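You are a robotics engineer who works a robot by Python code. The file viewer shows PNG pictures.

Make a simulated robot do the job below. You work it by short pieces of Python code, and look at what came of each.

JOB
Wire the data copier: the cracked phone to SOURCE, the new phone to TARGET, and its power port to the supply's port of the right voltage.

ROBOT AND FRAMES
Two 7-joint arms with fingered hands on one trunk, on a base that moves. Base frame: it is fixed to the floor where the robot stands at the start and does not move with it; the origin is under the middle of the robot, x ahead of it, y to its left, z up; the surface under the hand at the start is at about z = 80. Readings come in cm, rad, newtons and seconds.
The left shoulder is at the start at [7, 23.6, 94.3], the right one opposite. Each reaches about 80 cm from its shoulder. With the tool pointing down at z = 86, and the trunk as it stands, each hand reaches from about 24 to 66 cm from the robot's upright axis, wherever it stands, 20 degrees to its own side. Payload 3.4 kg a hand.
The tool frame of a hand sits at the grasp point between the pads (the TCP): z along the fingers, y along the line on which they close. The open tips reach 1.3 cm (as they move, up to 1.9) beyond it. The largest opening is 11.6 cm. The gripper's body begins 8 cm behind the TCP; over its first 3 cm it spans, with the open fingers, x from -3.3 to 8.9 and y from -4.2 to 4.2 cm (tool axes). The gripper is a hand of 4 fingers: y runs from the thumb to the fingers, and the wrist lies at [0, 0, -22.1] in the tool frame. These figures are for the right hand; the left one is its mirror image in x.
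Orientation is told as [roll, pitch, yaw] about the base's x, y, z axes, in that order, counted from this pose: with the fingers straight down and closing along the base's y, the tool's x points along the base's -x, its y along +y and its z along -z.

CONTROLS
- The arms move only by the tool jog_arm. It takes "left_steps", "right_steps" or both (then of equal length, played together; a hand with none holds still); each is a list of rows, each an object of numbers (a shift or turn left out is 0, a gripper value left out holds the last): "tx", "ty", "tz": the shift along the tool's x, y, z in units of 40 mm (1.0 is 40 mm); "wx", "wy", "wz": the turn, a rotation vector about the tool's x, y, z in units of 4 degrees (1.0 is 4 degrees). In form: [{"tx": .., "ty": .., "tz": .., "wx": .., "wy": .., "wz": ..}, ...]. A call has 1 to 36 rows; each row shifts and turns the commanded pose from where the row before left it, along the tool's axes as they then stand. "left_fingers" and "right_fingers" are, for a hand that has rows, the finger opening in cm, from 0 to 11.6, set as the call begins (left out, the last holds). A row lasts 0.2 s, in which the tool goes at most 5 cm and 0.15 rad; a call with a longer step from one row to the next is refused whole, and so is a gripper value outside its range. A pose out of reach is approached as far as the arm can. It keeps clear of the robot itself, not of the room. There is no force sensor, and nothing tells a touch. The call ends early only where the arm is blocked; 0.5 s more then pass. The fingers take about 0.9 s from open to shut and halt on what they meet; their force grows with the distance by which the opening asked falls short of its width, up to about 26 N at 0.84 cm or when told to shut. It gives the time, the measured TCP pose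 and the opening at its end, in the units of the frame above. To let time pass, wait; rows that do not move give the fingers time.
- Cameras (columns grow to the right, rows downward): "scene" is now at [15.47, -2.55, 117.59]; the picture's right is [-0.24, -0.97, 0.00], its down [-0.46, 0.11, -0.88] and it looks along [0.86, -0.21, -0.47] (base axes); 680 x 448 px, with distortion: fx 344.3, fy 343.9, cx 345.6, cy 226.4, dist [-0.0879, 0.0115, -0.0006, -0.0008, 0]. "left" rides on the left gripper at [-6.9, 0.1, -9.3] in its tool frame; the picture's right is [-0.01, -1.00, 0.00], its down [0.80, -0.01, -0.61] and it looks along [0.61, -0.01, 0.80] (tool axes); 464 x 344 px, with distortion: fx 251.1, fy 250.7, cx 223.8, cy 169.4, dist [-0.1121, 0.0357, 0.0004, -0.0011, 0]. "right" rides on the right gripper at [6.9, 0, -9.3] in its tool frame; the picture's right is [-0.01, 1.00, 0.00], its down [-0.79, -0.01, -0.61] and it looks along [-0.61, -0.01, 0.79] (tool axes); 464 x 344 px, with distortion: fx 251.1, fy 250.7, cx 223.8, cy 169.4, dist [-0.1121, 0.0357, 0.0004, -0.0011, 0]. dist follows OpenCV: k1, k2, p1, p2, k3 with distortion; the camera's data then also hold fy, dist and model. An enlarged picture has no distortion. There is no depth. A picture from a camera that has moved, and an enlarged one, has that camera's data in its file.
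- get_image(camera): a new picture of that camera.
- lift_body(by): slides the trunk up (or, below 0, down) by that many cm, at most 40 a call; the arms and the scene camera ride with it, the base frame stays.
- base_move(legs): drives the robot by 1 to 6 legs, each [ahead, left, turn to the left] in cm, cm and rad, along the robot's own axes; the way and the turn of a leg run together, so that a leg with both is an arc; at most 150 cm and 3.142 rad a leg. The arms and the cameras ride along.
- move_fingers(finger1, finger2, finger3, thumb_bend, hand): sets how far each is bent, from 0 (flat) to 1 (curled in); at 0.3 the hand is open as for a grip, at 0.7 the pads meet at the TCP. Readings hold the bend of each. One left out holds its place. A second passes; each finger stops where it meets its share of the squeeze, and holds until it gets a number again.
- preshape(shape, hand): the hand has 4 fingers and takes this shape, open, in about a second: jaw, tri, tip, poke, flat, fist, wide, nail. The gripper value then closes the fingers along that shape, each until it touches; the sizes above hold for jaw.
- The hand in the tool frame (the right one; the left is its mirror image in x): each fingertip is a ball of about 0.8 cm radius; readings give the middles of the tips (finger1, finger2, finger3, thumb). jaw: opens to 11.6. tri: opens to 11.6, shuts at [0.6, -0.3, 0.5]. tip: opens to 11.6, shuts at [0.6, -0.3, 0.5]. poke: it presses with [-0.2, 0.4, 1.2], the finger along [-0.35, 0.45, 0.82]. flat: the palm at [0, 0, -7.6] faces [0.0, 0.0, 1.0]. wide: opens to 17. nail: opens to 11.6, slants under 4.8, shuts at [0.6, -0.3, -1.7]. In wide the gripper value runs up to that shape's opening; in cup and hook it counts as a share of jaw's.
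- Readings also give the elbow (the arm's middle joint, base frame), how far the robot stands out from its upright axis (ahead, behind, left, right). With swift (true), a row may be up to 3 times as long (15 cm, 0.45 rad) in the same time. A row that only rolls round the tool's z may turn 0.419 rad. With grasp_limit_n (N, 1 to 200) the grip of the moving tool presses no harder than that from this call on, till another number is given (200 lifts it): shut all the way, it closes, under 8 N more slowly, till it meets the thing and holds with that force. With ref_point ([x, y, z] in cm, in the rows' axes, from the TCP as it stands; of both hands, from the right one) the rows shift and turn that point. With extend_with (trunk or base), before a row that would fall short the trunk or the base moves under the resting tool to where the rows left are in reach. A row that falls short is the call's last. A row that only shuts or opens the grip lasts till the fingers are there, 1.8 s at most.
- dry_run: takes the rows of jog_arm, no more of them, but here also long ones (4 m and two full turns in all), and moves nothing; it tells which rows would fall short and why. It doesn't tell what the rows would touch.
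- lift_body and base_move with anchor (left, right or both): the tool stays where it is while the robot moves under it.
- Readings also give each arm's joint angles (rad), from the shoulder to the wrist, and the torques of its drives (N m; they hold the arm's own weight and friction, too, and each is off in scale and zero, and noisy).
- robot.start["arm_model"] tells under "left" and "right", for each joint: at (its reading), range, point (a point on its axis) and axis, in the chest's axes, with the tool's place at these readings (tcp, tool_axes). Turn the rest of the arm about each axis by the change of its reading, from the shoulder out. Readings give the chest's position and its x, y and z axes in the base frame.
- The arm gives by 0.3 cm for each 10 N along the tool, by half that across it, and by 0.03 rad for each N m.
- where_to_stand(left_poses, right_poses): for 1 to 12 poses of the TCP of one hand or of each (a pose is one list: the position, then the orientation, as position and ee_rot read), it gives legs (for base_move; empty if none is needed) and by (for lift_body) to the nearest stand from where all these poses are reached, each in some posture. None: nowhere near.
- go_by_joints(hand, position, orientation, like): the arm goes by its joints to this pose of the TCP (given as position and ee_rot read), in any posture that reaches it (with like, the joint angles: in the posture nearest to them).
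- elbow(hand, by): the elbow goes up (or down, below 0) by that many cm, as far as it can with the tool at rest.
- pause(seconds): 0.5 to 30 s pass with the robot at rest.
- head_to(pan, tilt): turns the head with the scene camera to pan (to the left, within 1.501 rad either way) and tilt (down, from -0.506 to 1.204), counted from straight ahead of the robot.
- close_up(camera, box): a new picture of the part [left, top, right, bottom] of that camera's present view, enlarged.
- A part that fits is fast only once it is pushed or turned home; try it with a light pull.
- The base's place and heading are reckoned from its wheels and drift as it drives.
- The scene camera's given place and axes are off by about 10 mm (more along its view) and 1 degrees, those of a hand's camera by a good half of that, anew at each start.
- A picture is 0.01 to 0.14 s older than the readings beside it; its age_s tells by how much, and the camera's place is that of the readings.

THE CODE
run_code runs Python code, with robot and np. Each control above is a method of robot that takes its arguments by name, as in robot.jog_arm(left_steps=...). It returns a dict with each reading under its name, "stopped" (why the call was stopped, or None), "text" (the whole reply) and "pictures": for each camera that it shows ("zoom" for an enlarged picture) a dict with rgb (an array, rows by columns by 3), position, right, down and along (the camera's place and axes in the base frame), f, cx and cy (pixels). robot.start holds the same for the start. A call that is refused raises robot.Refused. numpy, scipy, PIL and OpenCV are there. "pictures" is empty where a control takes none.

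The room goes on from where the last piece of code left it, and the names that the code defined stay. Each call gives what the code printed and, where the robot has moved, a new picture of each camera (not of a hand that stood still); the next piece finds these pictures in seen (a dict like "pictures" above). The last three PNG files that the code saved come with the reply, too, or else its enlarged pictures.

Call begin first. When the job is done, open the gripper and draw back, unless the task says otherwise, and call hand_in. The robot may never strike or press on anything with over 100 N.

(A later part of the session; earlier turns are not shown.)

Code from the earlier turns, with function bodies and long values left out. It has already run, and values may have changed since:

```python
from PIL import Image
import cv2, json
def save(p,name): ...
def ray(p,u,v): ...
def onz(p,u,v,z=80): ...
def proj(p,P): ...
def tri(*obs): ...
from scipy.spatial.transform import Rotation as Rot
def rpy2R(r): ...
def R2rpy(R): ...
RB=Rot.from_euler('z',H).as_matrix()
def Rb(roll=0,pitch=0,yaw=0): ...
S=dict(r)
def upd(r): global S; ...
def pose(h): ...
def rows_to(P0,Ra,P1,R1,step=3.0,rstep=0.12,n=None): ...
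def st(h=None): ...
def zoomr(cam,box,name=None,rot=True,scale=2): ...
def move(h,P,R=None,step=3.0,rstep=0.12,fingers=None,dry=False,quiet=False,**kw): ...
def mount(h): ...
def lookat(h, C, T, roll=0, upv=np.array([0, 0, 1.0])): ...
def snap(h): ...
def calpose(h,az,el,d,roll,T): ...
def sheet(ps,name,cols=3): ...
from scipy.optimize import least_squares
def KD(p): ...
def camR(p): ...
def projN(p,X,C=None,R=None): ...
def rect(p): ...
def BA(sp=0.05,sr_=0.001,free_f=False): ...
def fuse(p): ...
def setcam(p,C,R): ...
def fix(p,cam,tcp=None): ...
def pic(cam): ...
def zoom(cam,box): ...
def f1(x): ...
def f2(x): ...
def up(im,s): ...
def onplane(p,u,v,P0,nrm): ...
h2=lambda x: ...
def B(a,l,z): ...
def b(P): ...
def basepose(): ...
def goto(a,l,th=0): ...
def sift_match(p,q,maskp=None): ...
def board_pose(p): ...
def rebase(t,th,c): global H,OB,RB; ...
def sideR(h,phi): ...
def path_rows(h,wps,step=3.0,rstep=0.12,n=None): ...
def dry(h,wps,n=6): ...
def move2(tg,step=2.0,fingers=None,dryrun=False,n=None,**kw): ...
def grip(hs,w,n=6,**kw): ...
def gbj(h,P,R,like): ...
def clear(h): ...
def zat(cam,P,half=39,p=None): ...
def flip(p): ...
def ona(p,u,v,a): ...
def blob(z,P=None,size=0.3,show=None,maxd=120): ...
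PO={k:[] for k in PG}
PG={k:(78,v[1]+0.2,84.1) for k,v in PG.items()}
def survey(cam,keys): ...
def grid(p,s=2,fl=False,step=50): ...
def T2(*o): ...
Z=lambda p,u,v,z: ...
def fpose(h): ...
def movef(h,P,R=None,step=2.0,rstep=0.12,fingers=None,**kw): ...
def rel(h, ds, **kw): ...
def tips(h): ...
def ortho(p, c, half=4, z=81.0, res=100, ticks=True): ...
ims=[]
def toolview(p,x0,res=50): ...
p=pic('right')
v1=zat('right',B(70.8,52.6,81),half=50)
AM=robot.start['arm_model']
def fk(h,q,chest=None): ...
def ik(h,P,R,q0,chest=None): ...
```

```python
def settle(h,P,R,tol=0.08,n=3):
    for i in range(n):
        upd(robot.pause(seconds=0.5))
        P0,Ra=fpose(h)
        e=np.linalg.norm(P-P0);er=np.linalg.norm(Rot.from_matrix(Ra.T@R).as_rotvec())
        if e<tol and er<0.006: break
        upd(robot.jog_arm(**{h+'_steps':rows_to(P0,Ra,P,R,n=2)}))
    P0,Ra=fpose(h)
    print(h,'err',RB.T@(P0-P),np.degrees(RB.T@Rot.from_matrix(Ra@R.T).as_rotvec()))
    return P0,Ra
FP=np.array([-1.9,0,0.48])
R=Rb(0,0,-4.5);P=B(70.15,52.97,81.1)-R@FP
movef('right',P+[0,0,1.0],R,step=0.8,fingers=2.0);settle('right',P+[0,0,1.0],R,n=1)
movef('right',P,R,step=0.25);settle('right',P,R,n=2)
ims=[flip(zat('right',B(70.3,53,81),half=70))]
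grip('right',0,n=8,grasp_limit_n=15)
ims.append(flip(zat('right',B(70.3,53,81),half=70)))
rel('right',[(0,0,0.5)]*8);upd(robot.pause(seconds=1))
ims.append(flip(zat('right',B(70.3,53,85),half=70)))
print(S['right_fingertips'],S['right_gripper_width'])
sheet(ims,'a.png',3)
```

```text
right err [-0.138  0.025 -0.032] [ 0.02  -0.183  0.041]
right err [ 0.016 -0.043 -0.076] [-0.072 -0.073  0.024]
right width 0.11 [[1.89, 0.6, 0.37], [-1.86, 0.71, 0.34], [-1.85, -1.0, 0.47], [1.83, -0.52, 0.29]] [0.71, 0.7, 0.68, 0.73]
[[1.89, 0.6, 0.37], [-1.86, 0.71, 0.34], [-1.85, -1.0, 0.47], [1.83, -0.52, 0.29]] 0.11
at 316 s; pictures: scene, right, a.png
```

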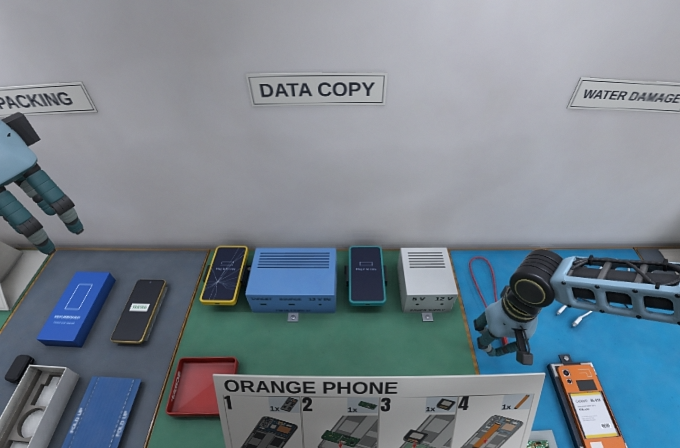

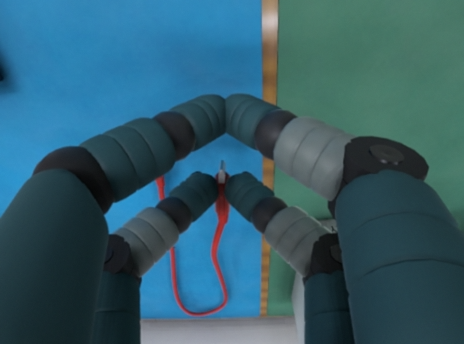

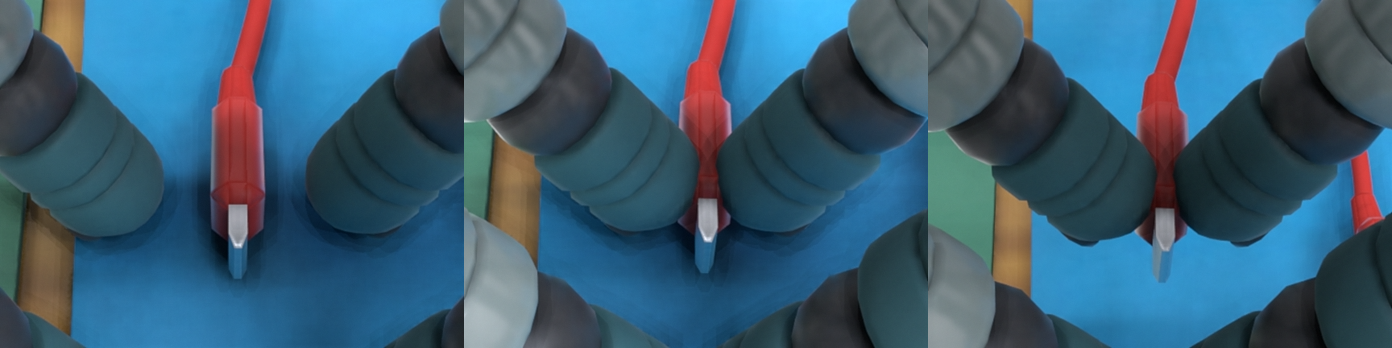

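```python
def hand_spheres(h,yf,yr):
    # yf, yr: half distance of tip centres, far pair and camera-side pair
    sg=1 if h=='right' else -1
    out=[]
    def seg(a,b_,r0,r1,n=6):
        for t in np.linspace(0,1,n): out.append(np.r_[np.array(a)*(1-t)+np.array(b_)*t,r0*(1-t)+r1*t])
    for x,yt in [(-1.9*sg,yf),(1.9*sg,yr)]:
        for s in (1,-1):
            tip=(x,s*yt,0.45);dj=(x,s*(yt+1.1-0.12*(yt-1.4)),-1.1-0.06*(yt-1.4));kn=(x,s*(4.2+0.42*(yt-1.4)),-3.3-0.1*(yt-1.4));ba=(x,s*2.9,-8.5)
            seg(tip,dj,.8,.85);seg(dj,kn,.85,1.0);seg(kn,ba,1.15,1.15,8)
    for y in (-1.2,1.2): seg((0,y,-10.6),(0,y,-13),3.4,3.4,2)
    seg((0,0,-14),(0,0,-22),4.2,4.8,5)
    seg((3*sg,0,-11),(7*sg,0,-9.5),1.2,1.2,4);out.append(np.r_[7*sg,0,-9.5,2.5])
    return np.array(out)
def place(sp,P,R): return np.c_[sp[:,:3]@R.T+P,sp[:,3]]
def gap(A,C):
    d=np.linalg.norm(A[:,None,:3]-C[None,:,:3],axis=2)-A[:,None,3]-C[None,:,3]
    i,j=np.unravel_index(d.argmin(),d.shape);return d[i,j],A[i,:3],C[j,:3]
def Lgrasp(c,X,Zp,lam):
    lam=np.radians(lam);zl=-Zp*np.cos(lam)+X*np.sin(lam);xl=X*np.cos(lam)+Zp*np.sin(lam)
    R=np.array([xl,np.cross(zl,xl),zl]).T
    return c-R@np.array([1.9,0,0.42]),R
for lam in [15,20,25,30,35]:
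    for dx in [0.8,1.0]:
        P,R=Lgrasp(np.array([-1.9-dx,-0.15,0.72]),np.array([1.,0,0]),np.array([0,1.,0]),lam)
        o=[]
        for yl,ylr,yrr in [(1.9,1.9,0.85),(1.15,0.6,0.85),(1.15,0.6,1.6)]:
            g=gap(place(hand_spheres('left',yl,ylr),P,R),hand_spheres('right',yrr,yrr));o.append((round(g[0],2),g[2].round(1)))
        print(lam,dx,o)
```

```text
15 0.8 [(np.float64(-0.47), array([-1.9,  3.8, -4. ])), (np.float64(-0.46), array([-1.9,  4. , -3.2])), (np.float64(-0.34), array([-1.9,  4.3, -3.3]))]
15 1.0 [(np.float64(-0.27), array([-1.9,  3.8, -4. ])), (np.float64(-0.26), array([-1.9,  4. , -3.2])), (np.float64(-0.16), array([-1.9,  4.3, -3.3]))]
20 0.8 [(np.float64(-0.15), array([-1.9,  3.8, -4. ])), (np.float64(-0.28), array([-1.9, -1.1,  0.1])), (np.float64(-0.02), array([-1.9,  4.3, -3.3]))]
20 1.0 [(np.float64(0.05), array([-1.9,  3.8, -4. ])), (np.float64(-0.15), array([-1.9, -1.1,  0.1])), (np.float64(0.16), array([-1.9,  4.3, -3.3]))]
25 0.8 [(np.float64(0.1), array([-1.9, -1.3, -0.2])), (np.float64(-0.28), array([-1.9, -1.1,  0.1])), (np.float64(0.25), array([-1.9, -1.6,  0.4]))]
25 1.0 [(np.float64(0.2), array([-1.9, -1.3, -0.2])), (np.float64(-0.15), array([-1.9, -1.1,  0.1])), (np.float64(0.34), array([-1.9, -1.6,  0.4]))]
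30 0.8 [(np.float64(0.1), array([-1.9, -1.3, -0.2])), (np.float64(-0.28), array([-1.9, -1.1,  0.1])), (np.float64(0.25), array([-1.9, -1.6,  0.4]))]
30 1.0 [(np.float64(0.2), array([-1.9, -1.3, -0.2])), (np.float64(-0.15), array([-1.9, -1.1,  0.1])), (np.float64(0.34), array([-1.9, -1.6,  0.4]))]
35 0.8 [(np.float64(0.1), array([-1.9, -1.3, -0.2])), (np.float64(-0.28), array([-1.9, -1.1,  0.1])), (np.float64(0.25), array([-1.9, -1.6,  0.4]))]
35 1.0 [(np.float64(0.2), array([-1.9, -1.3, -0.2])), (np.float64(-0.15), array([-1.9, -1.1,  0.1])), (np.float64(0.34), array([-1.9, -1.6,  0.4]))]
at 316 s; pictures: none, as the robot has not moved
```

```python
LAM=26
def plugframe(yaw,roll):
    # X: tip direction (bench yaw from +a); Z: left hand's side, rolled toward the plug's left
    Rr=Rot.from_euler('z',yaw,degrees=True).as_matrix()@Rot.from_euler('x',-roll,degrees=True).as_matrix()
    return RB@Rr   # columns X, Y, Z
def Rpresent(c,F,c_in_R,side=1):
    # right tool: x = X, z = +Y (side=1: hand on the plug's right)
    x=F[:,0];z=side*F[:,1];R=np.array([x,np.cross(z,x),z]).T
    return c-R@c_in_R,R
cR=np.array([-2.9,-0.15,0.72])
HC=B(72.5,75,104);HF=plugframe(0,45)
PRh,RRh=Rpresent(HC,HF,cR)
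PLh,RLh=Lgrasp(HC,HF[:,0],HF[:,2],LAM)
print(b(PRh),np.degrees(R2rpy(RB.T@RRh)),b(PLh),np.degrees(R2rpy(RB.T@RLh)))
wR=[(B(68,53,104),Rb(0,0,-20)),(B(68,56,108),Rb(0,0,-90)),(B(72,62,108),Rb(0,0,-170)),(PRh,RRh)]
dry('right',wR)
def Lins(k,stand=0,up_=0):
    c=B(PG[k][0]-1.5-stand,PG[k][1],PG[k][2]+up_);F=plugframe(0,0);return Lgrasp(c,F[:,0],F[:,2],LAM)
def simpath(h,wps,q=None,n=6):
    q=np.array(S[h+'_joint angles']) if q is None else q
    P0,Ra,_=fk(h,q)
    for P,R in wps:
        rv=Rot.from_matrix(Ra.T@R).as_rotvec();worst=0;cl=99
        for t in np.linspace(0,1,n+1)[1:]:
            q,e=ik(h,P0+(P-P0)*t,Ra@Rot.from_rotvec(rv*t).as_matrix(),q);worst=max(worst,e)
            p_,r_,pts=fk(h,q);W=b(pts[5]);E=b(pts[3])
            cl=min(cl,min(np.linalg.norm([x[0]-54.3,max(0,56.8-x[1],x[1]-98.8),x[2]-106.4]) for x in [W+(E-W)*u for u in np.linspace(0,1,15)]+[b(p_-k*r_[:,2]) for k in range(0,22,2)]))
        print(h,b(P).round(1),'q',q.round(2),'err',round(worst,2),'board',round(cl,1),'elbow',E.round(0))
        P0,Ra=P,R
    return q
simpath('right',wR)
wL=[(PLh-10*RLh[:,2]+[0,0,6],RLh),(PLh,RLh)]
q=simpath('left',wL)
for k in ['crk','tgt','src','teal']:
    simpath('left',[Lins(k,1.5,12),Lins(k,1.5),Lins(k)],q)
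```

```text
[ 75.4    74.385 104.403] [-45.   0. 180.] [ 70.608  74.678 103.678] [  48.051   18.058 -160.972]
right every row is in reach
right [ 68.  53. 104.] q [ 1.84  1.15 -1.99  1.94  1.61 -1.37 -0.46] err 0.0 board 14.2 elbow [ 44.  35. 132.]
right [ 68.  56. 108.] q [ 1.92  1.09 -1.96  1.96  1.69 -1.44  0.84] err 0.0 board 13.8 elbow [ 46.  36. 134.]
right [ 72.  62. 108.] q [ 1.91  0.81 -1.97  1.77  1.77 -1.38  2.29] err 0.0 board 14.5 elbow [ 51.  40. 135.]
right [ 75.4  74.4 104.4] q [ 1.47  0.81 -1.72  1.55  2.23 -0.89  1.99] err 0.0 board 18.3 elbow [ 52.  41. 127.]
left [ 66.2  81.  116. ] q [ 2.65  0.37 -2.57  2.36 -0.08 -0.2   2.05] err 0.01 board 15.3 elbow [ 46. 114. 151.]
left [ 70.6  74.7 103.7] q [ 2.13  0.09 -2.52  2.   -0.16 -0.41  2.03] err 0.0 board 11.9 elbow [ 56. 106. 142.]
left [ 73.1 110.8  95.6] q [ 2.01  1.02 -2.57  2.03  0.94 -0.72 -0.26] err 0.0 board 12.1 elbow [ 47. 128. 134.]
left [ 73.1 110.8  83.6] q [ 1.56  0.86 -2.45  1.74  0.61 -0.57  0.03] err 0.0 board 15.1 elbow [ 51. 125. 127.]
left [ 74.6 110.8  83.6] q [ 1.56  0.82 -2.46  1.68  0.67 -0.54 -0.  ] err 0.0 board 15.5 elbow [ 51. 124. 127.]
left [ 73.1 100.4  95.6] q [ 2.    0.58 -2.57  2.03  0.95 -0.72  0.18] err 0.0 board 12.1 elbow [ 54. 119. 137.]
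left [ 73.1 100.4  83.6] q [ 1.6   0.49 -2.53  1.74  0.64 -0.67  0.36] err 0.0 board 9.1 elbow [ 56. 117. 128.]
left [ 74.6 100.4  83.6] q [ 1.61  0.46 -2.53  1.68  0.7  -0.63  0.32] err 0.0 board 9.3 elbow [ 57. 116. 128.]
left [73.1 94.2 95.6] q [ 2.03  0.29 -2.57  1.96  1.04 -0.68  0.36] err 0.0 board 12.1 elbow [ 56. 112. 139.]
left [73.1 94.2 83.6] q [ 1.63  0.23 -2.57  1.67  0.75 -0.68  0.5 ] err 0.0 board 8.4 elbow [ 58. 110. 129.]
left [74.6 94.2 83.6] q [ 1.63  0.22 -2.57  1.61  0.81 -0.64  0.44] err 0.0 board 8.6 elbow [ 58. 110. 129.]
left [73.1 77.7 95.6] q [ 2.05 -0.34 -2.54  1.57  1.61 -0.6   0.31] err 0.01 board 12.1 elbow [ 55.  95. 139.]
left [73.1 77.7 83.6] q [ 1.57 -0.31 -2.57  1.27  1.25 -0.69  0.39] err 0.0 board 8.0 elbow [ 57.  96. 127.]
left [74.6 77.7 83.6] q [ 1.54 -0.3  -2.56  1.2   1.3  -0.67  0.3 ] err 0.0 board 8.2 elbow [ 57.  96. 126.]
at 316 s; pictures: scene
```

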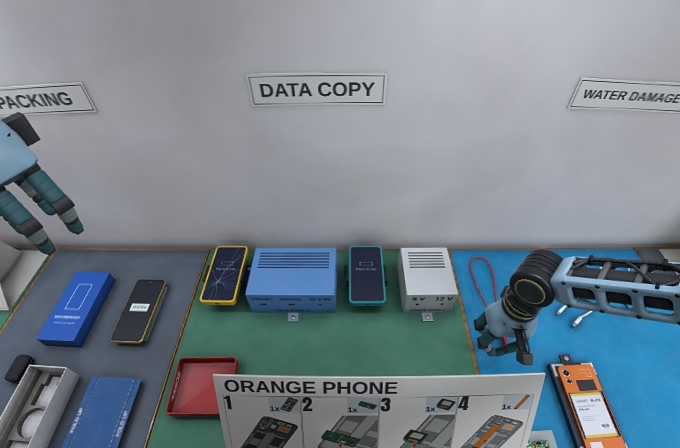

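```python
RLi=Lins('crk')[1]
q,e=ik('left',B(72,116,116),RLi,np.array([2.3,1.1,-2.4,2.1,1.2,-0.9,-0.4]));print(q,e)
gbj('left',B(72,116,116),RLi,[float(x) for x in q])
dry('left',[(B(73,112,96),RLi),(B(72,112,88),RLi),(B(73,100,90),RLi),(B(75,96,94),RLi)])
```

```text
[ 2.481  1.417 -2.321  2.122  1.47  -1.284 -0.875] 0.0014191122382803388
left bench [ 72.033 116.035 116.01 ] rpy [  -0.115   26.241 -179.997] w 4.66 q [ 2.255  1.457 -2.093  2.138  1.426 -1.311 -0.874] elbow [ 36.607 132.504 132.65 ]
base [24.258 82.028] -0.004 chest z 130.26 t 319.9
left every row is in reach
at 320 s; pictures: scene, left
```

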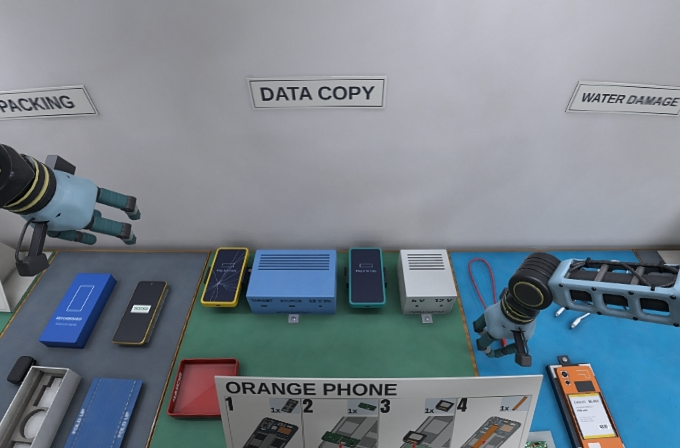

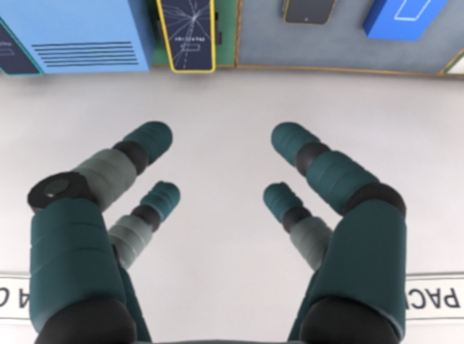

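```python
PO0={k:list(v) for k,v in PO.items()}
ims=[]
move('left',B(73,112,96),RLi,fingers=11.6)
for a,l,z_,lam,yw in [(73,112,90,15,0),(72,114,86,24,0),(72,106,86,24,0),(74,105,91,10,0),(74,98,91,10,0),(74,98,86,22,0),(74,93,87,15,0)]:
    F=plugframe(yw,0);Rr=Lgrasp(np.zeros(3),F[:,0],F[:,2],lam)[1]
    move('left',B(a,l,z_),Rr,step=2)
    ims+=survey('left',['crk','tgt','src','in12']);print(clear('left'),end=' ')
sheet(ims,'a.png',6)
for k in ['crk','tgt','src','in12']:
    o=[x for x in PO[k] if x[0]['cam']=='left']
    if len(o)>1:
        X,e=tri(*o);print(k,b(X),e)
st('left')
```

```text
19.5 17.6 11.2 18.0 16.0 10.0 12.2 crk [ 78.164 110.832  83.972] [0.04, 0.04, 0.08, 0.02]
tgt [ 77.99  100.477  84.106] [0.02, 0.07, 0.08, 0.11, 0.12]
src [77.873 94.305 84.166] [0.08, 0.1, 0.1]
left bench [74.094 93.084 87.14 ] rpy [  0.229  15.011 179.946] w 11.53 q [ 1.361  0.513 -1.977  1.604  1.051 -0.991 -0.234] elbow [ 55.535 116.515 123.39 ]
base [24.258 82.028] -0.004 chest z 129.73 t 335.1
at 335 s; pictures: scene, left, a.png
```

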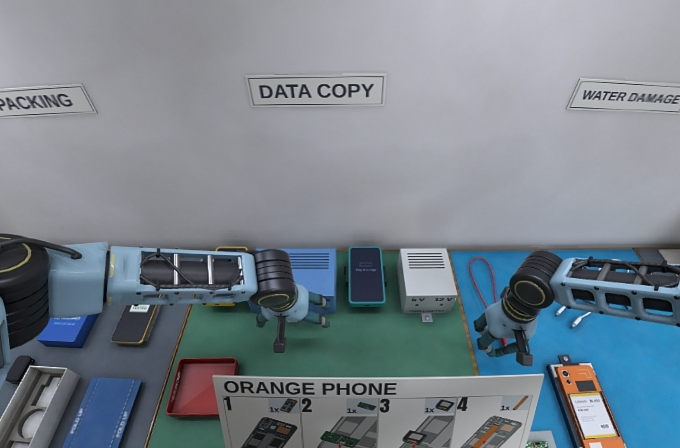

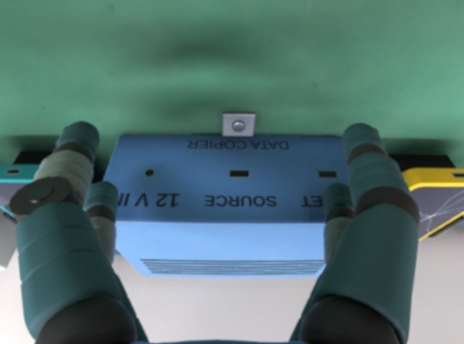

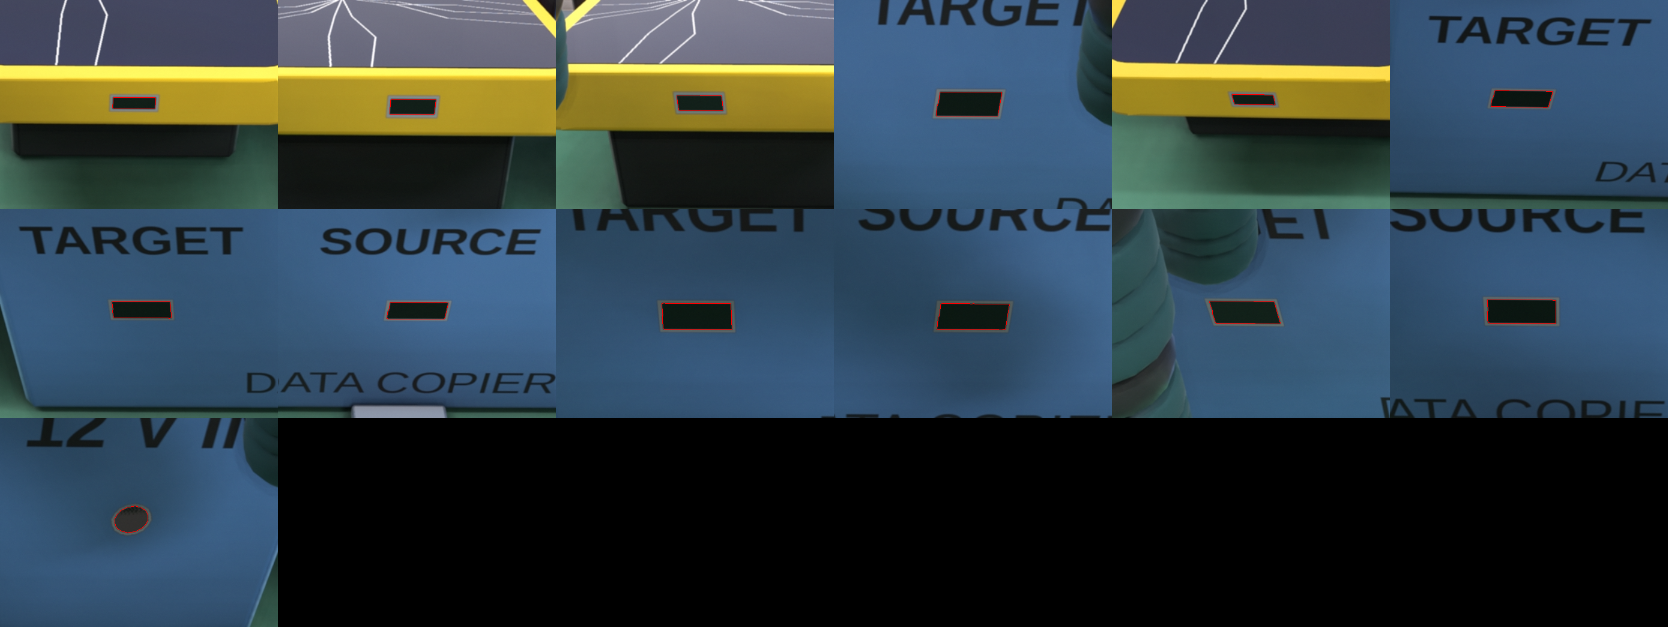

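```python
PG.update(crk=(78.06,110.83,84.05),tgt=(78.03,100.46,84.05),src=(78.03,94.27,84.05))
move('left',B(74,100,100),RLi,step=2)
move('left',B(72,106,112),RLi,fingers=2.6)
ims=[]
for P,R in [(B(67,53,95),Rb(0,0,-10))]+wR[:3]:
    move('right',P,R,step=2,rstep=0.1);ims.append(zoom('scene',[300,130,680,400])['rgb'])
sheet(ims,'a.png',2)
st()
```

```text
left bench [ 71.987 105.877 112.2  ] rpy [  -0.057   26.184 -179.94 ] w 2.52 q [ 1.88   1.208 -1.812  2.231  1.286 -1.307 -0.499] elbow [ 43.153 130.082 132.47 ]
right bench [ 71.952  62.045 107.86 ] rpy [   0.286    0.229 -169.856] w 0.11 q [ 1.794  0.843 -1.826  1.792  1.689 -1.454  2.316] elbow [ 50.821  39.847 133.23 ]
base [24.258 82.028] -0.004 chest z 129.58 t 350.4
at 351 s; pictures: scene, right, left, a.png
```

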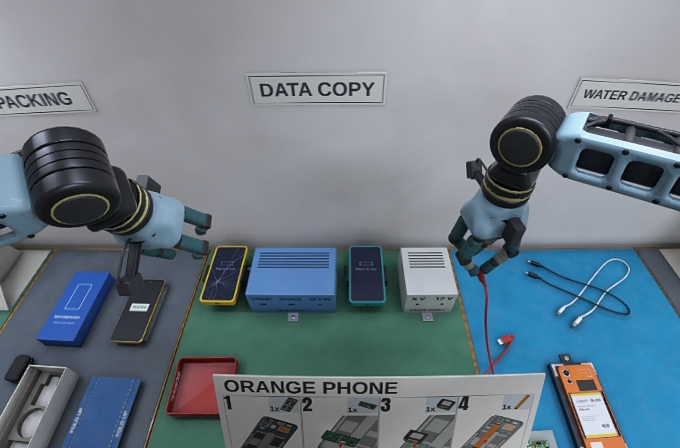

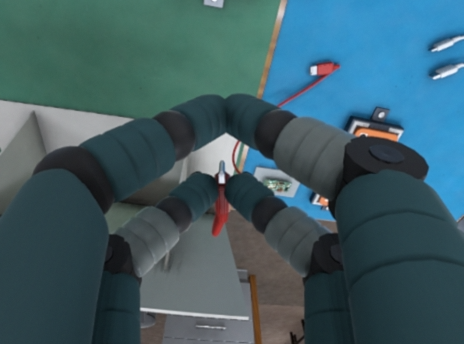

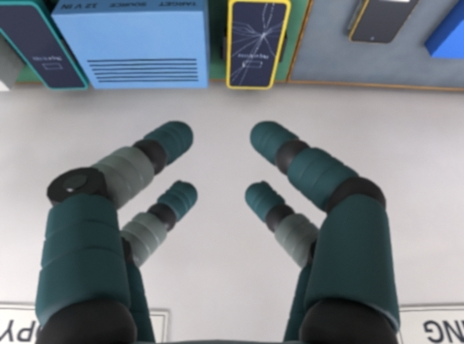

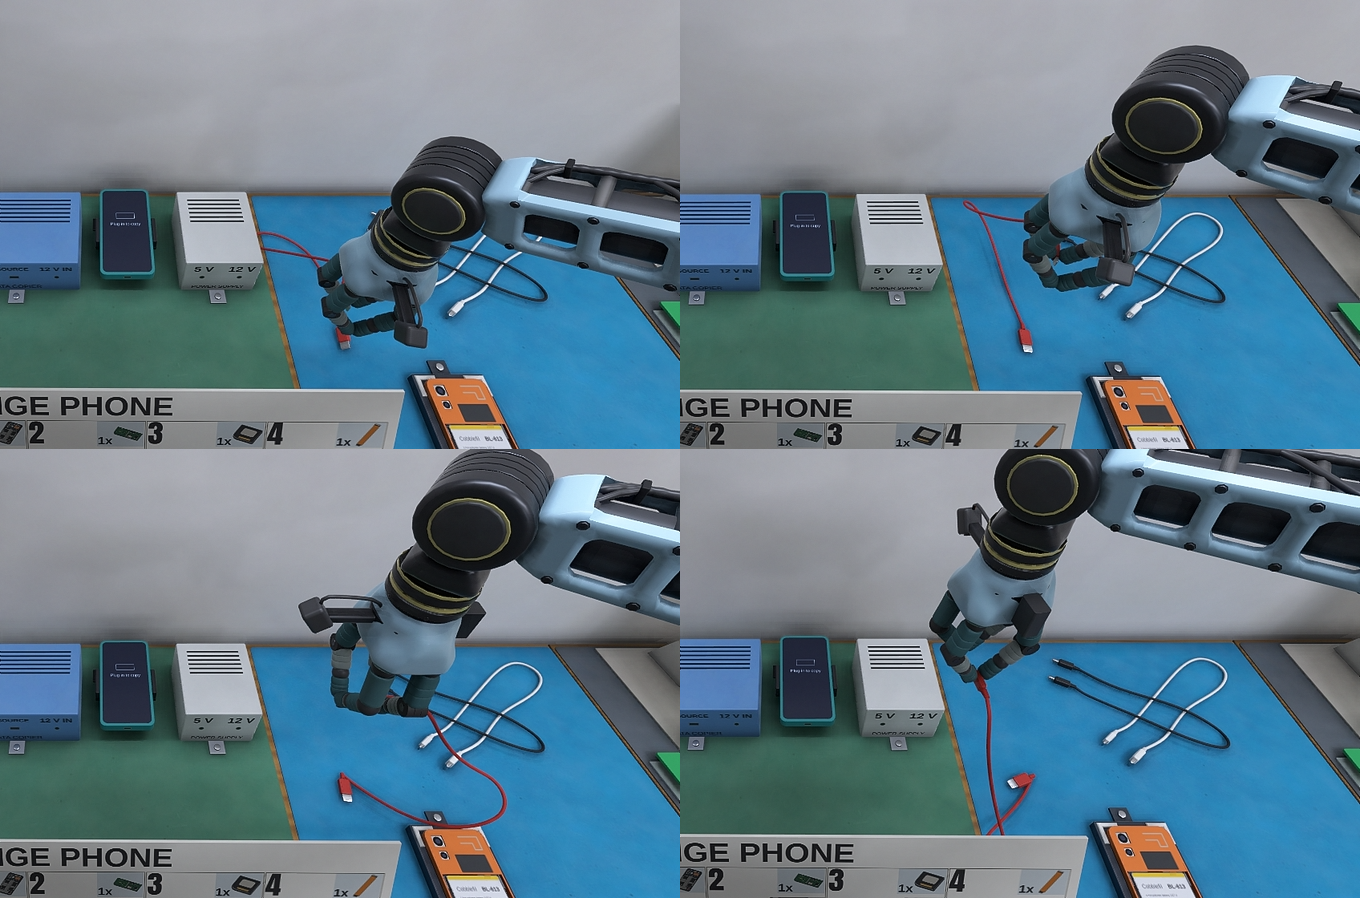

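```python
move('right',B(74,68,106),Rb(-20,0,-180),step=1.5,rstep=0.08)
move('right',PRh,RRh,step=1.5,rstep=0.08)
settle('right',PRh,RRh,n=1)
zr=zat('right',HC,half=50);zs_=zat('scene',HC,half=57)
sheet([up(zr['rgb'],1.5),zs_['rgb']],'a.png',2)
st()
```

```text
right err [ 0.029 -0.071 -0.033] [ 0.108  0.006 -0.098]
left bench [ 71.965 105.877 112.21 ] rpy [  -0.057   26.184 -179.94 ] w 2.52 q [ 1.885  1.208 -1.808  2.231  1.293 -1.312 -0.503] elbow [ 43.193 130.158 132.61 ]
right bench [ 75.497  74.296 104.34 ] rpy [-45.034   0.    179.831] w 0.11 q [ 1.388  0.829 -1.602  1.578  2.138 -0.929  2.04 ] elbow [ 51.341  39.779 125.28 ]
base [24.258 82.028] -0.004 chest z 129.26 t 356.6
at 357 s; pictures: scene, right, a.png
```

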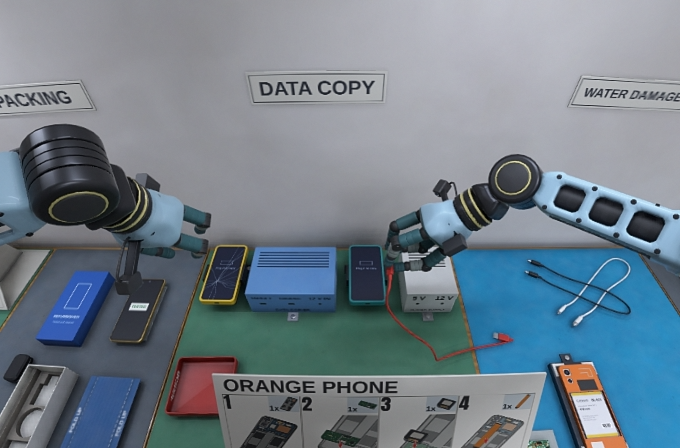

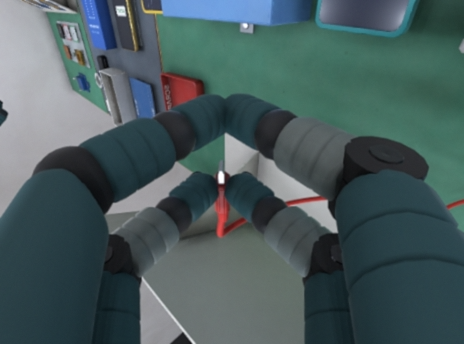

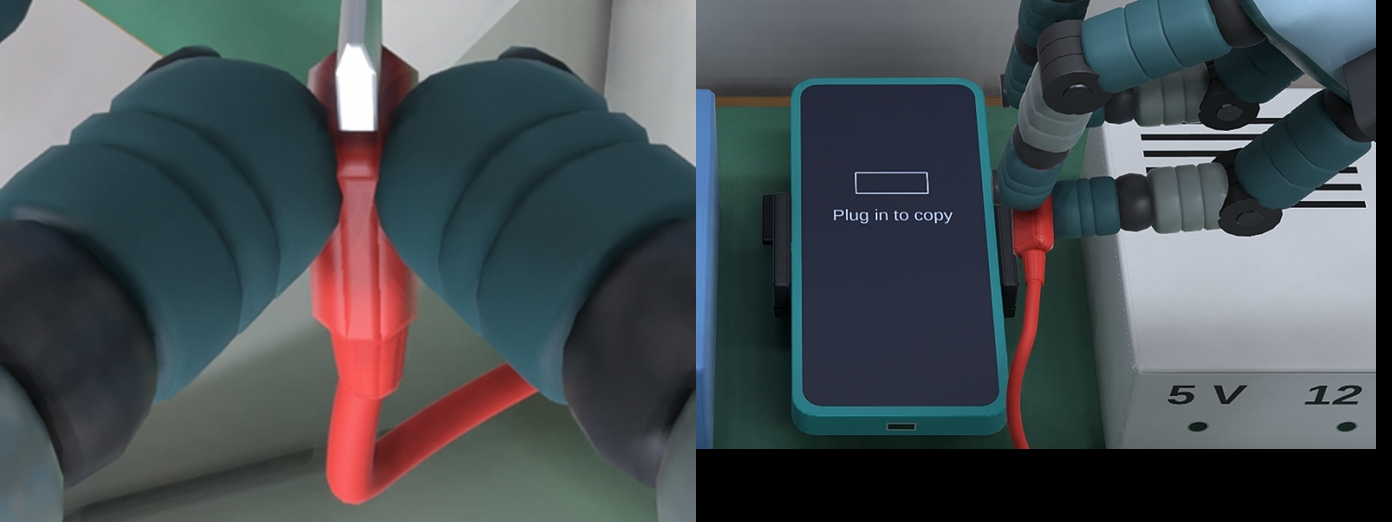

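```python
DIM=dict(C=(2.1,1.3,0.75,0.72,0.83,0.25),A=(2.3,1.7,0.82,0.97,1.2,0.45),D=(2.2,1.1,1.1,0.95,0.55,0.55))
def wire(kind):
    L,W,T,tl,tw,tt=DIM[kind];segs=[]
    def box(x0,x1,w,t):
        c=[(y,z) for y,z in [(-w/2,-t/2),(w/2,-t/2),(w/2,t/2),(-w/2,t/2)]]
        for i in range(4):
            segs.append([(x0,*c[i]),(x1,*c[i])])
            for x in (x0,x1): segs.append([(x,*c[i]),(x,*c[(i+1)%4])])
    box(-L,0,W,T);box(0,tl,tw,tt);segs.append([(-L-0.9,0,0),(-L,0,0)])
    return np.array(segs,float)
def overlay(p,kind,O_,F,s=1.5,fl=False,col=(0,255,0),extra=None):
    im=up(p['rgb'],s).copy()
    for sg in wire(kind):
        uv=(projN(p,sg@F.T+O_)+.5)*s-.5
        cv2.line(im,tuple(np.int32(uv[0]*16)),tuple(np.int32(uv[1]*16)),col,1,cv2.LINE_AA,4)
    if extra is not None:
        for X in extra:
            uv=(projN(p,X)[0]+.5)*s-.5;cv2.drawMarker(im,tuple(np.int32(uv)),(255,255,0),cv2.MARKER_CROSS,14,1)
    return im[::-1,::-1] if fl else im
Ppre=PLh-5*RLh[:,2]
dry('left',[(PLh-12*RLh[:,2]+[0,0,2],RLh),(Ppre,RLh),(PLh,RLh)])
move('left',PLh-12*RLh[:,2]+[0,0,2],RLh,step=2,rstep=0.08)
move('left',Ppre,RLh,step=1.5);settle('left',Ppre,RLh,n=1)
PR,RR=fpose('right')
Fp=np.array([RR[:,0],RR[:,2],np.cross(RR[:,0],RR[:,2])]).T
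Op=PR+RR@np.array([-1.35,-0.15,0.72])
zl=zat('left',Op-Fp[:,0]*0.7,half=45);zr=zat('right',Op-Fp[:,0]*0.5,half=50);zs_=zat('scene',Op,half=57)
sheet([overlay(zl,'C',Op,Fp),overlay(zr,'C',Op,Fp),overlay(zs_,'C',Op,Fp,s=1)],'a.png',2)
st()
```

```text
left every row is in reach
left err [0.034 0.086 0.035] [ 0.178 -0.096  0.021]
left bench [ 68.437  77.95  106.8  ] rpy [  47.899   18.22  -160.975] w 2.49 q [ 1.443  0.73  -1.747  2.197  0.696 -0.716  0.452] elbow [ 53.055 121.785 126.13 ]
right bench [ 75.323  74.285 104.33 ] rpy [-45.034  -0.115 179.888] w 0.11 q [ 1.382  0.827 -1.606  1.576  2.14  -0.923  2.033] elbow [ 51.249  40.283 125.52 ]
base [24.258 82.028] -0.004 chest z 129.63 t 363.1
at 363 s; pictures: scene, left, a.png
```

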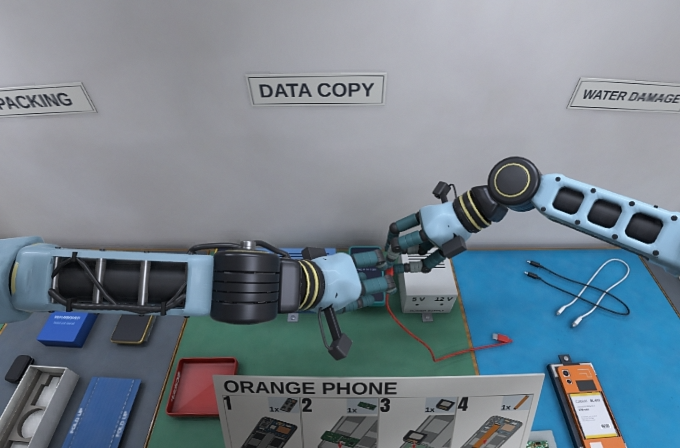

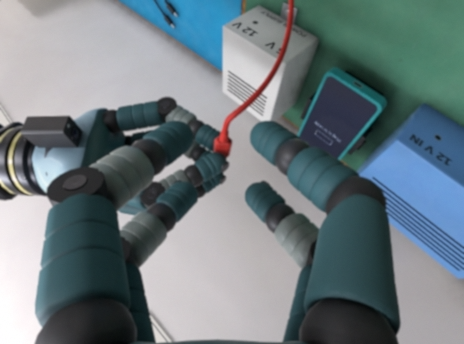

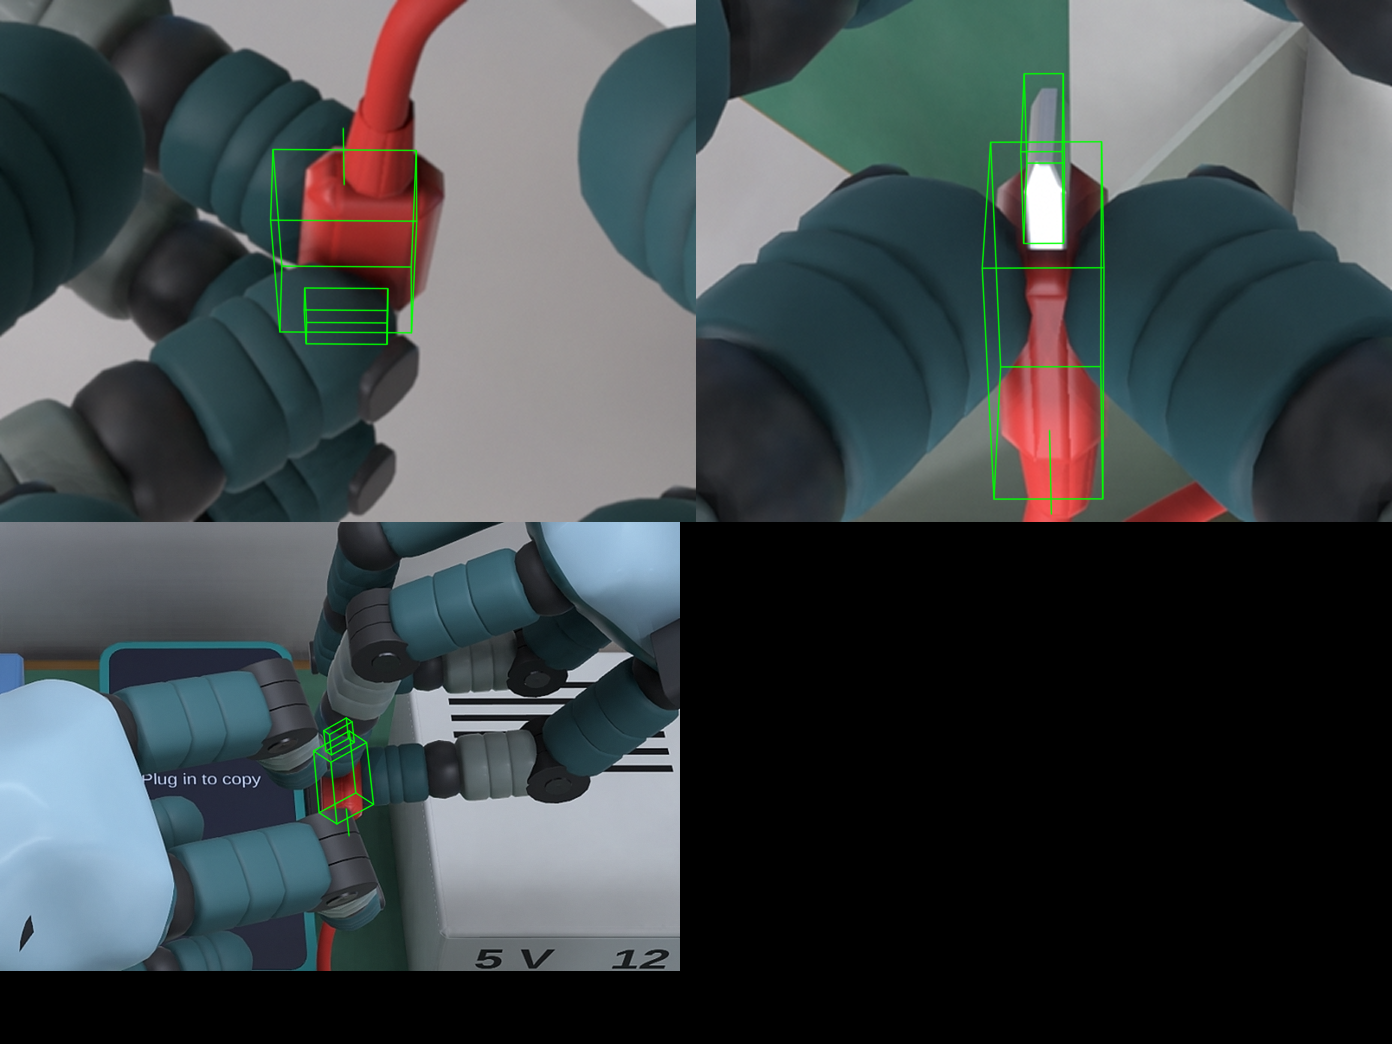

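```python
def fitplug(obs,O0,F0,s=1.5,sp=0.3,sr=(0.05,0.15,0.15)):
    # obs: (picture, model point, u, v) with u,v in the picture enlarged s times
    def f(x):
        F=F0@Rot.from_rotvec(x[3:]).as_matrix();O_=O0+F0@x[:3];o=[]
        for p,m,u,v in obs:
            X=O_+F@np.array(m,float);d=np.linalg.norm(X-p['position'])
            o+=list((projN(p,X)[0]-((np.array([u,v])+.5)/s-.5))*d/p['f']/0.04)
        return np.r_[o,x[:3]/sp,x[3:]/np.array(sr)]
    r=least_squares(f,np.zeros(6));x=r.x
    print('fit shift',x[:3],'turn',np.degrees(x[3:]),'res cm',(r.fun[:-6]*0.04).round(2))
    return O0+F0@x[:3],F0@Rot.from_rotvec(x[3:]).as_matrix()
Op,Fp=fitplug([(zl,(-3.0,0,0),387,104),(zl,(-2.1,0,0),376,185),(zr,(0,-.415,0),351,248),(zr,(.72,-.3,0),351,165),(zr,(.72,.3,0),353,90),(zr,(-2.05,-.55,0),356,457)],Op,Fp)
sheet([overlay(zl,'C',Op,Fp),overlay(zr,'C',Op,Fp),overlay(zs_,'C',Op,Fp,s=1)],'a.png',2)
for xc in [1.4,1.5,1.6]:
    P,R=Lgrasp(Op-xc*Fp[:,0],Fp[:,0],Fp[:,2],LAM)
    print(xc,[round(gap(place(hand_spheres('left',a_,b_),P,R),place(hand_spheres('right',0.85,0.6),PR,RR))[0],2) for a_,b_ in [(2,2),(1.15,.6)]], RR.T@(Op-xc*Fp[:,0]-PR))
```

```text
fit shift [-0.051  0.033 -0.036] turn [-1.766 -1.096 -6.996] res cm [ 0.02  0.11 -0.   -0.09  0.    0.02 -0.02 -0.05 -0.01  0.01  0.04  0.04]
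1.4 [np.float64(0.25), np.float64(-0.16)] [-2.791 -0.085  0.923]
1.5 [np.float64(0.31), np.float64(-0.1)] [-2.89  -0.083  0.935]
1.6 [np.float64(0.37), np.float64(-0.03)] [-2.989 -0.081  0.947]
at 363 s; pictures: a.png
```

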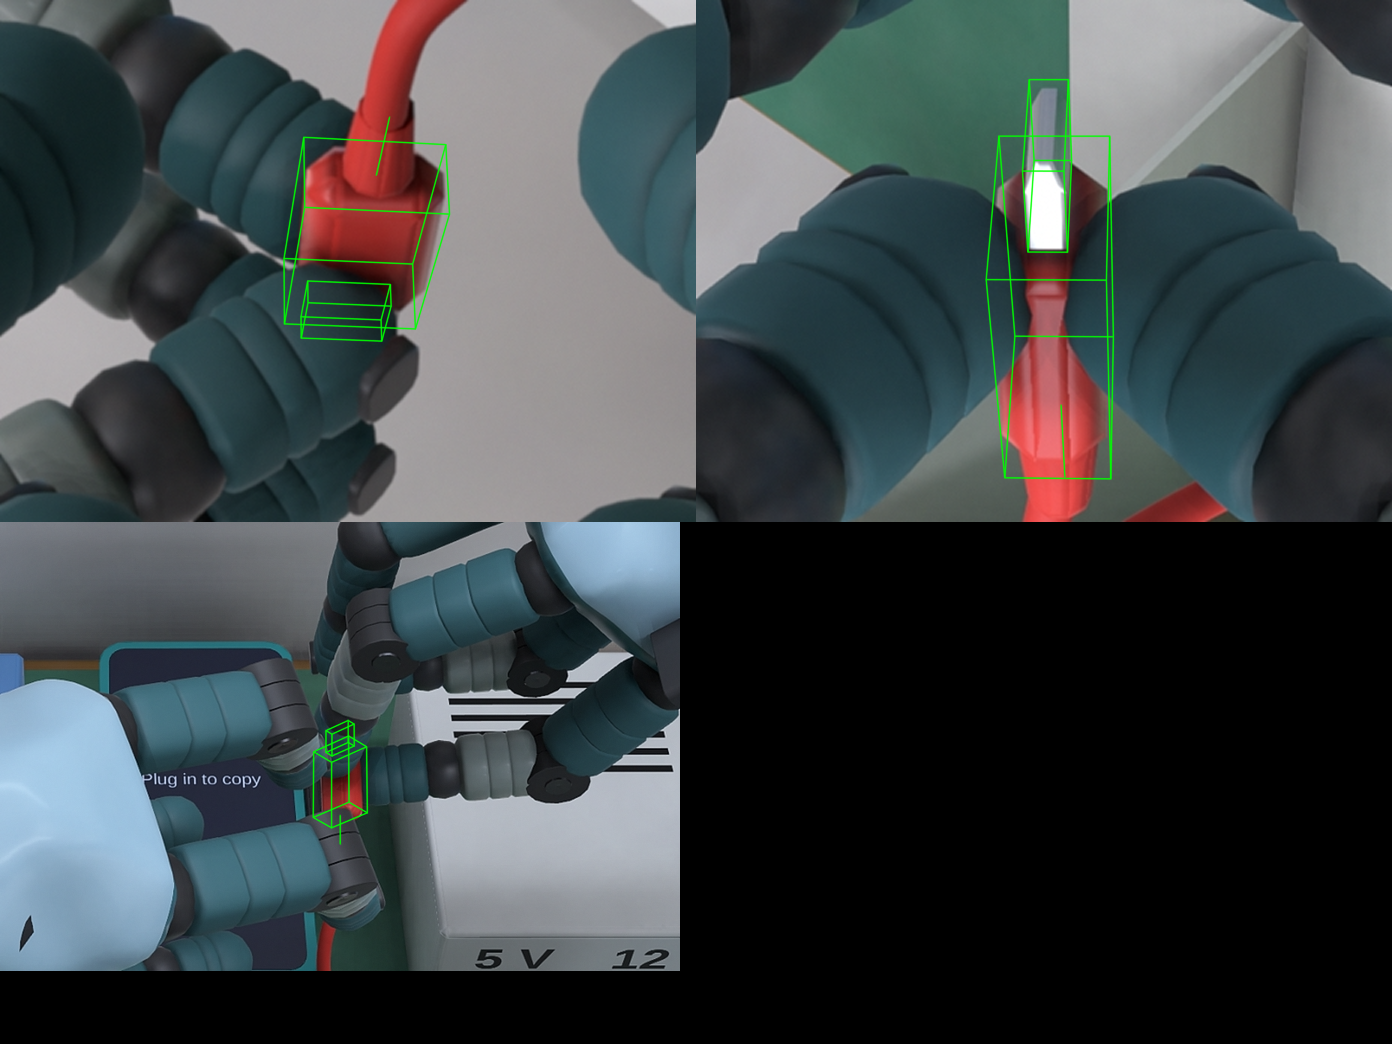

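```python
Fp=Fp@Rot.from_rotvec([np.radians(1.3),0,0]).as_matrix()
PLg,RLg=Lgrasp(Op-1.5*Fp[:,0],Fp[:,0],Fp[:,2],LAM)
movef('left',PLg-3*RLg[:,2],RLg,step=0.8,fingers=2.3);settle('left',PLg-3*RLg[:,2],RLg,n=1)
movef('left',PLg-1*RLg[:,2],RLg,step=0.4);settle('left',PLg-1*RLg[:,2],RLg,n=1)
movef('left',PLg,RLg,step=0.25);settle('left',PLg,RLg,n=2)
def look3(kind,O_,F,cams=('left','right','scene'),half=60):
    zz={c:zat(c,O_-F[:,0]*0.8,half=half if c!='scene' else 57) for c in cams}
    ex_=[]
    if 'left' in cams:
        P,R=zz['left']['tcp'];ex_=[P+R@np.array(t) for t in S['left_fingertips'][1:3]]
    sheet([overlay(zz[c],kind,O_,F,s=1.5 if c!='scene' else 1,extra=ex_) for c in cams],'a.png',2)
    return zz
zz=look3('C',Op,Fp)
print([(Fp.T@(zz['left']['tcp'][0]+zz['left']['tcp'][1]@np.array(t)-Op)) for t in S['left_fingertips']])
st()
```

```text
left err [-0.094 -0.053  0.046] [ 0.037  0.085 -0.071]
left err [-0.02  -0.024  0.099] [-0.205 -0.126 -0.028]
left err [ 0.027 -0.01   0.025] [-0.24  -0.041 -0.118]
[array([-4.878, -1.984, -1.741]), array([-1.425, -1.933, -0.059]), array([-1.337,  1.857, -0.014]), array([-4.847,  1.956, -1.691])]
left bench [ 70.508  74.777 103.22 ] rpy [  50.535   23.377 -164.298] w 2.26 q [ 1.346  0.607 -1.777  2.025  0.508 -0.606  0.436] elbow [ 54.646 118.386 123.5  ]
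right bench [ 75.332  74.267 104.33 ] rpy [-45.034  -0.115 179.888] w 0.11 q [ 1.384  0.829 -1.606  1.578  2.14  -0.925  2.035] elbow [ 51.347  40.289 125.85 ]
base [24.258 82.028] -0.004 chest z 129.51 t 373.8
at 374 s; pictures: scene, left, a.png
```

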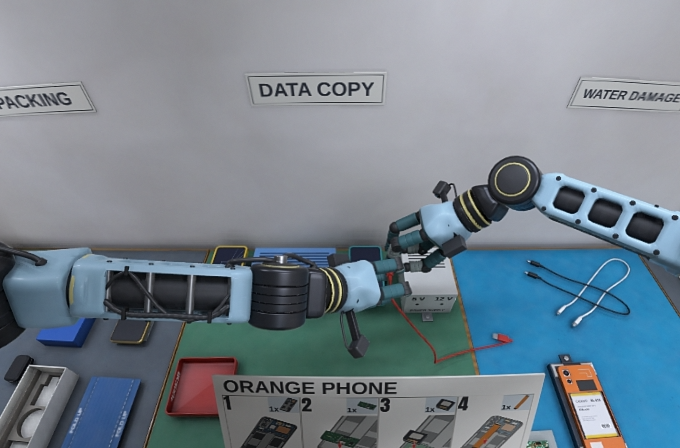

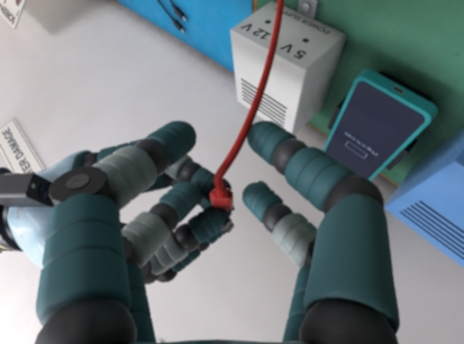

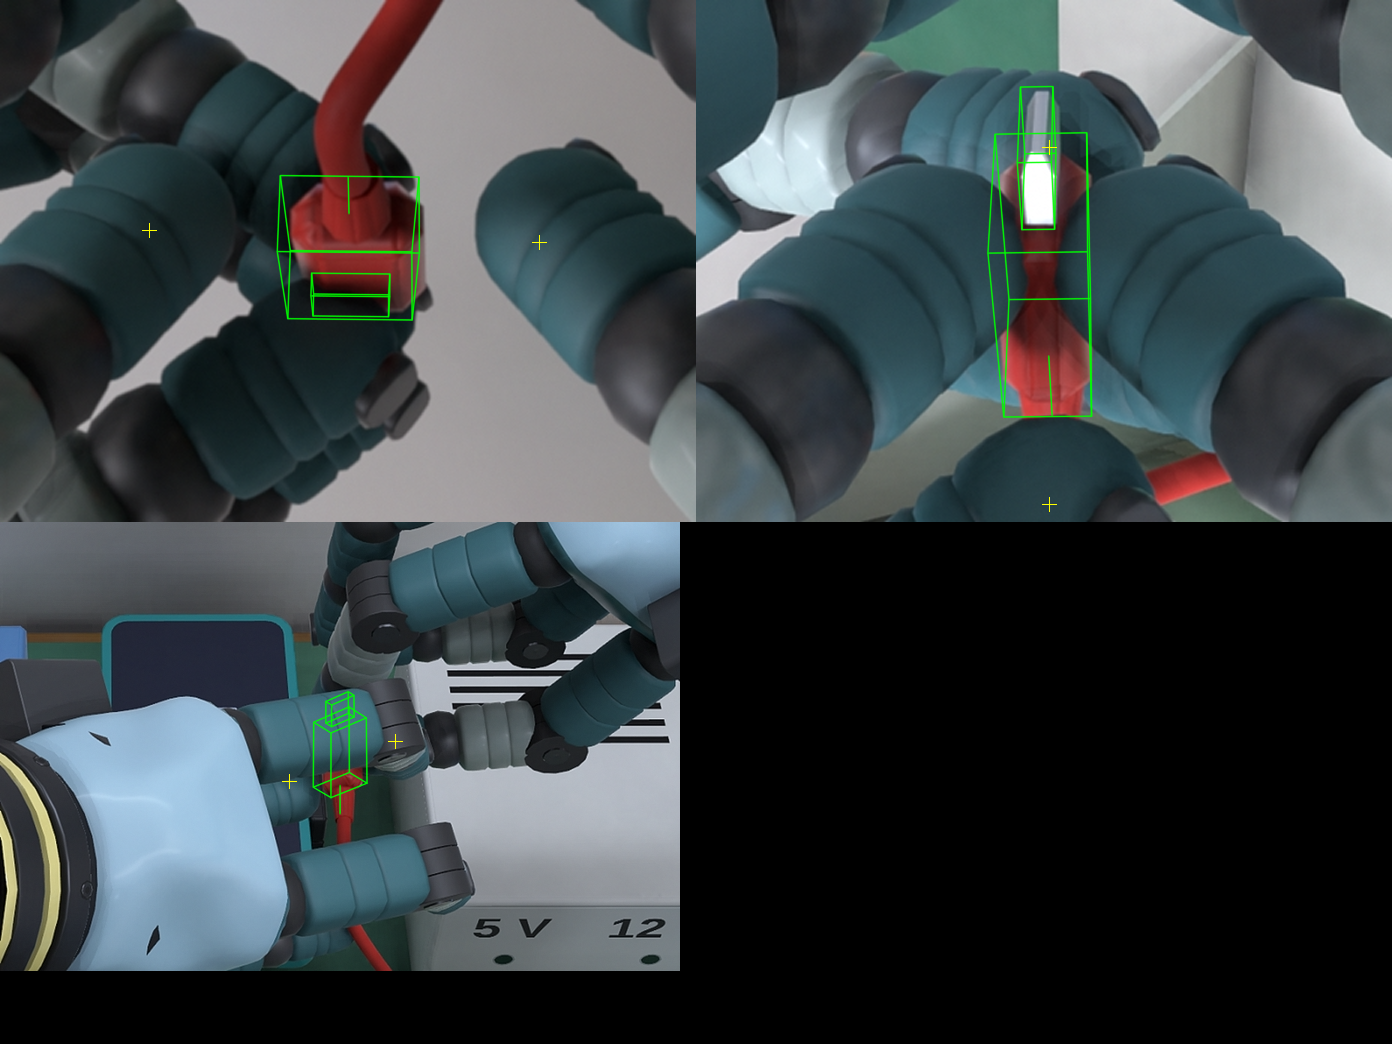

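```python
grip('left',0,n=8,grasp_limit_n=16)
a1=overlay(zat('left',Op-Fp[:,0]*0.8,half=60),'C',Op,Fp)
grip('right',1.9,n=6)
a2=overlay(zat('left',Op-Fp[:,0]*0.8,half=60),'C',Op,Fp)
PR,RR=fpose('right')
movef('right',PR-1.0*RR[:,2]+1.2*RR[:,0],RR,step=0.4)
movef('right',PR-3.5*RR[:,2]+3.0*RR[:,0],RR,step=0.8)
upd(robot.pause(seconds=0.5))
zl=zat('left',Op-Fp[:,0]*0.8,half=50);zr=zat('right',Op-Fp[:,0]*0.8,half=45)
sheet([a1,a2,overlay(zl,'C',Op,Fp),overlay(zr,'C',Op,Fp)],'a.png',2)
print(S['left_fingertips'])
```

```text
left width 0.0 [[-1.84, 0.81, 0.6], [1.93, 1.12, 0.4], [1.94, -1.14, 0.44], [-1.91, -0.17, 0.42]] [0.7, 0.68, 0.68, 0.7]
right width 1.84 [[1.88, 1.75, 0.52], [-1.89, 1.77, 0.43], [-1.92, -1.63, 0.42], [1.91, -1.75, 0.55]] [0.63, 0.63, 0.64, 0.64]
[[-1.84, 0.81, 0.6], [1.93, 1.12, 0.4], [1.94, -1.14, 0.44], [-1.91, -0.17, 0.42]]
at 382 s; pictures: scene, right, left, a.png
```

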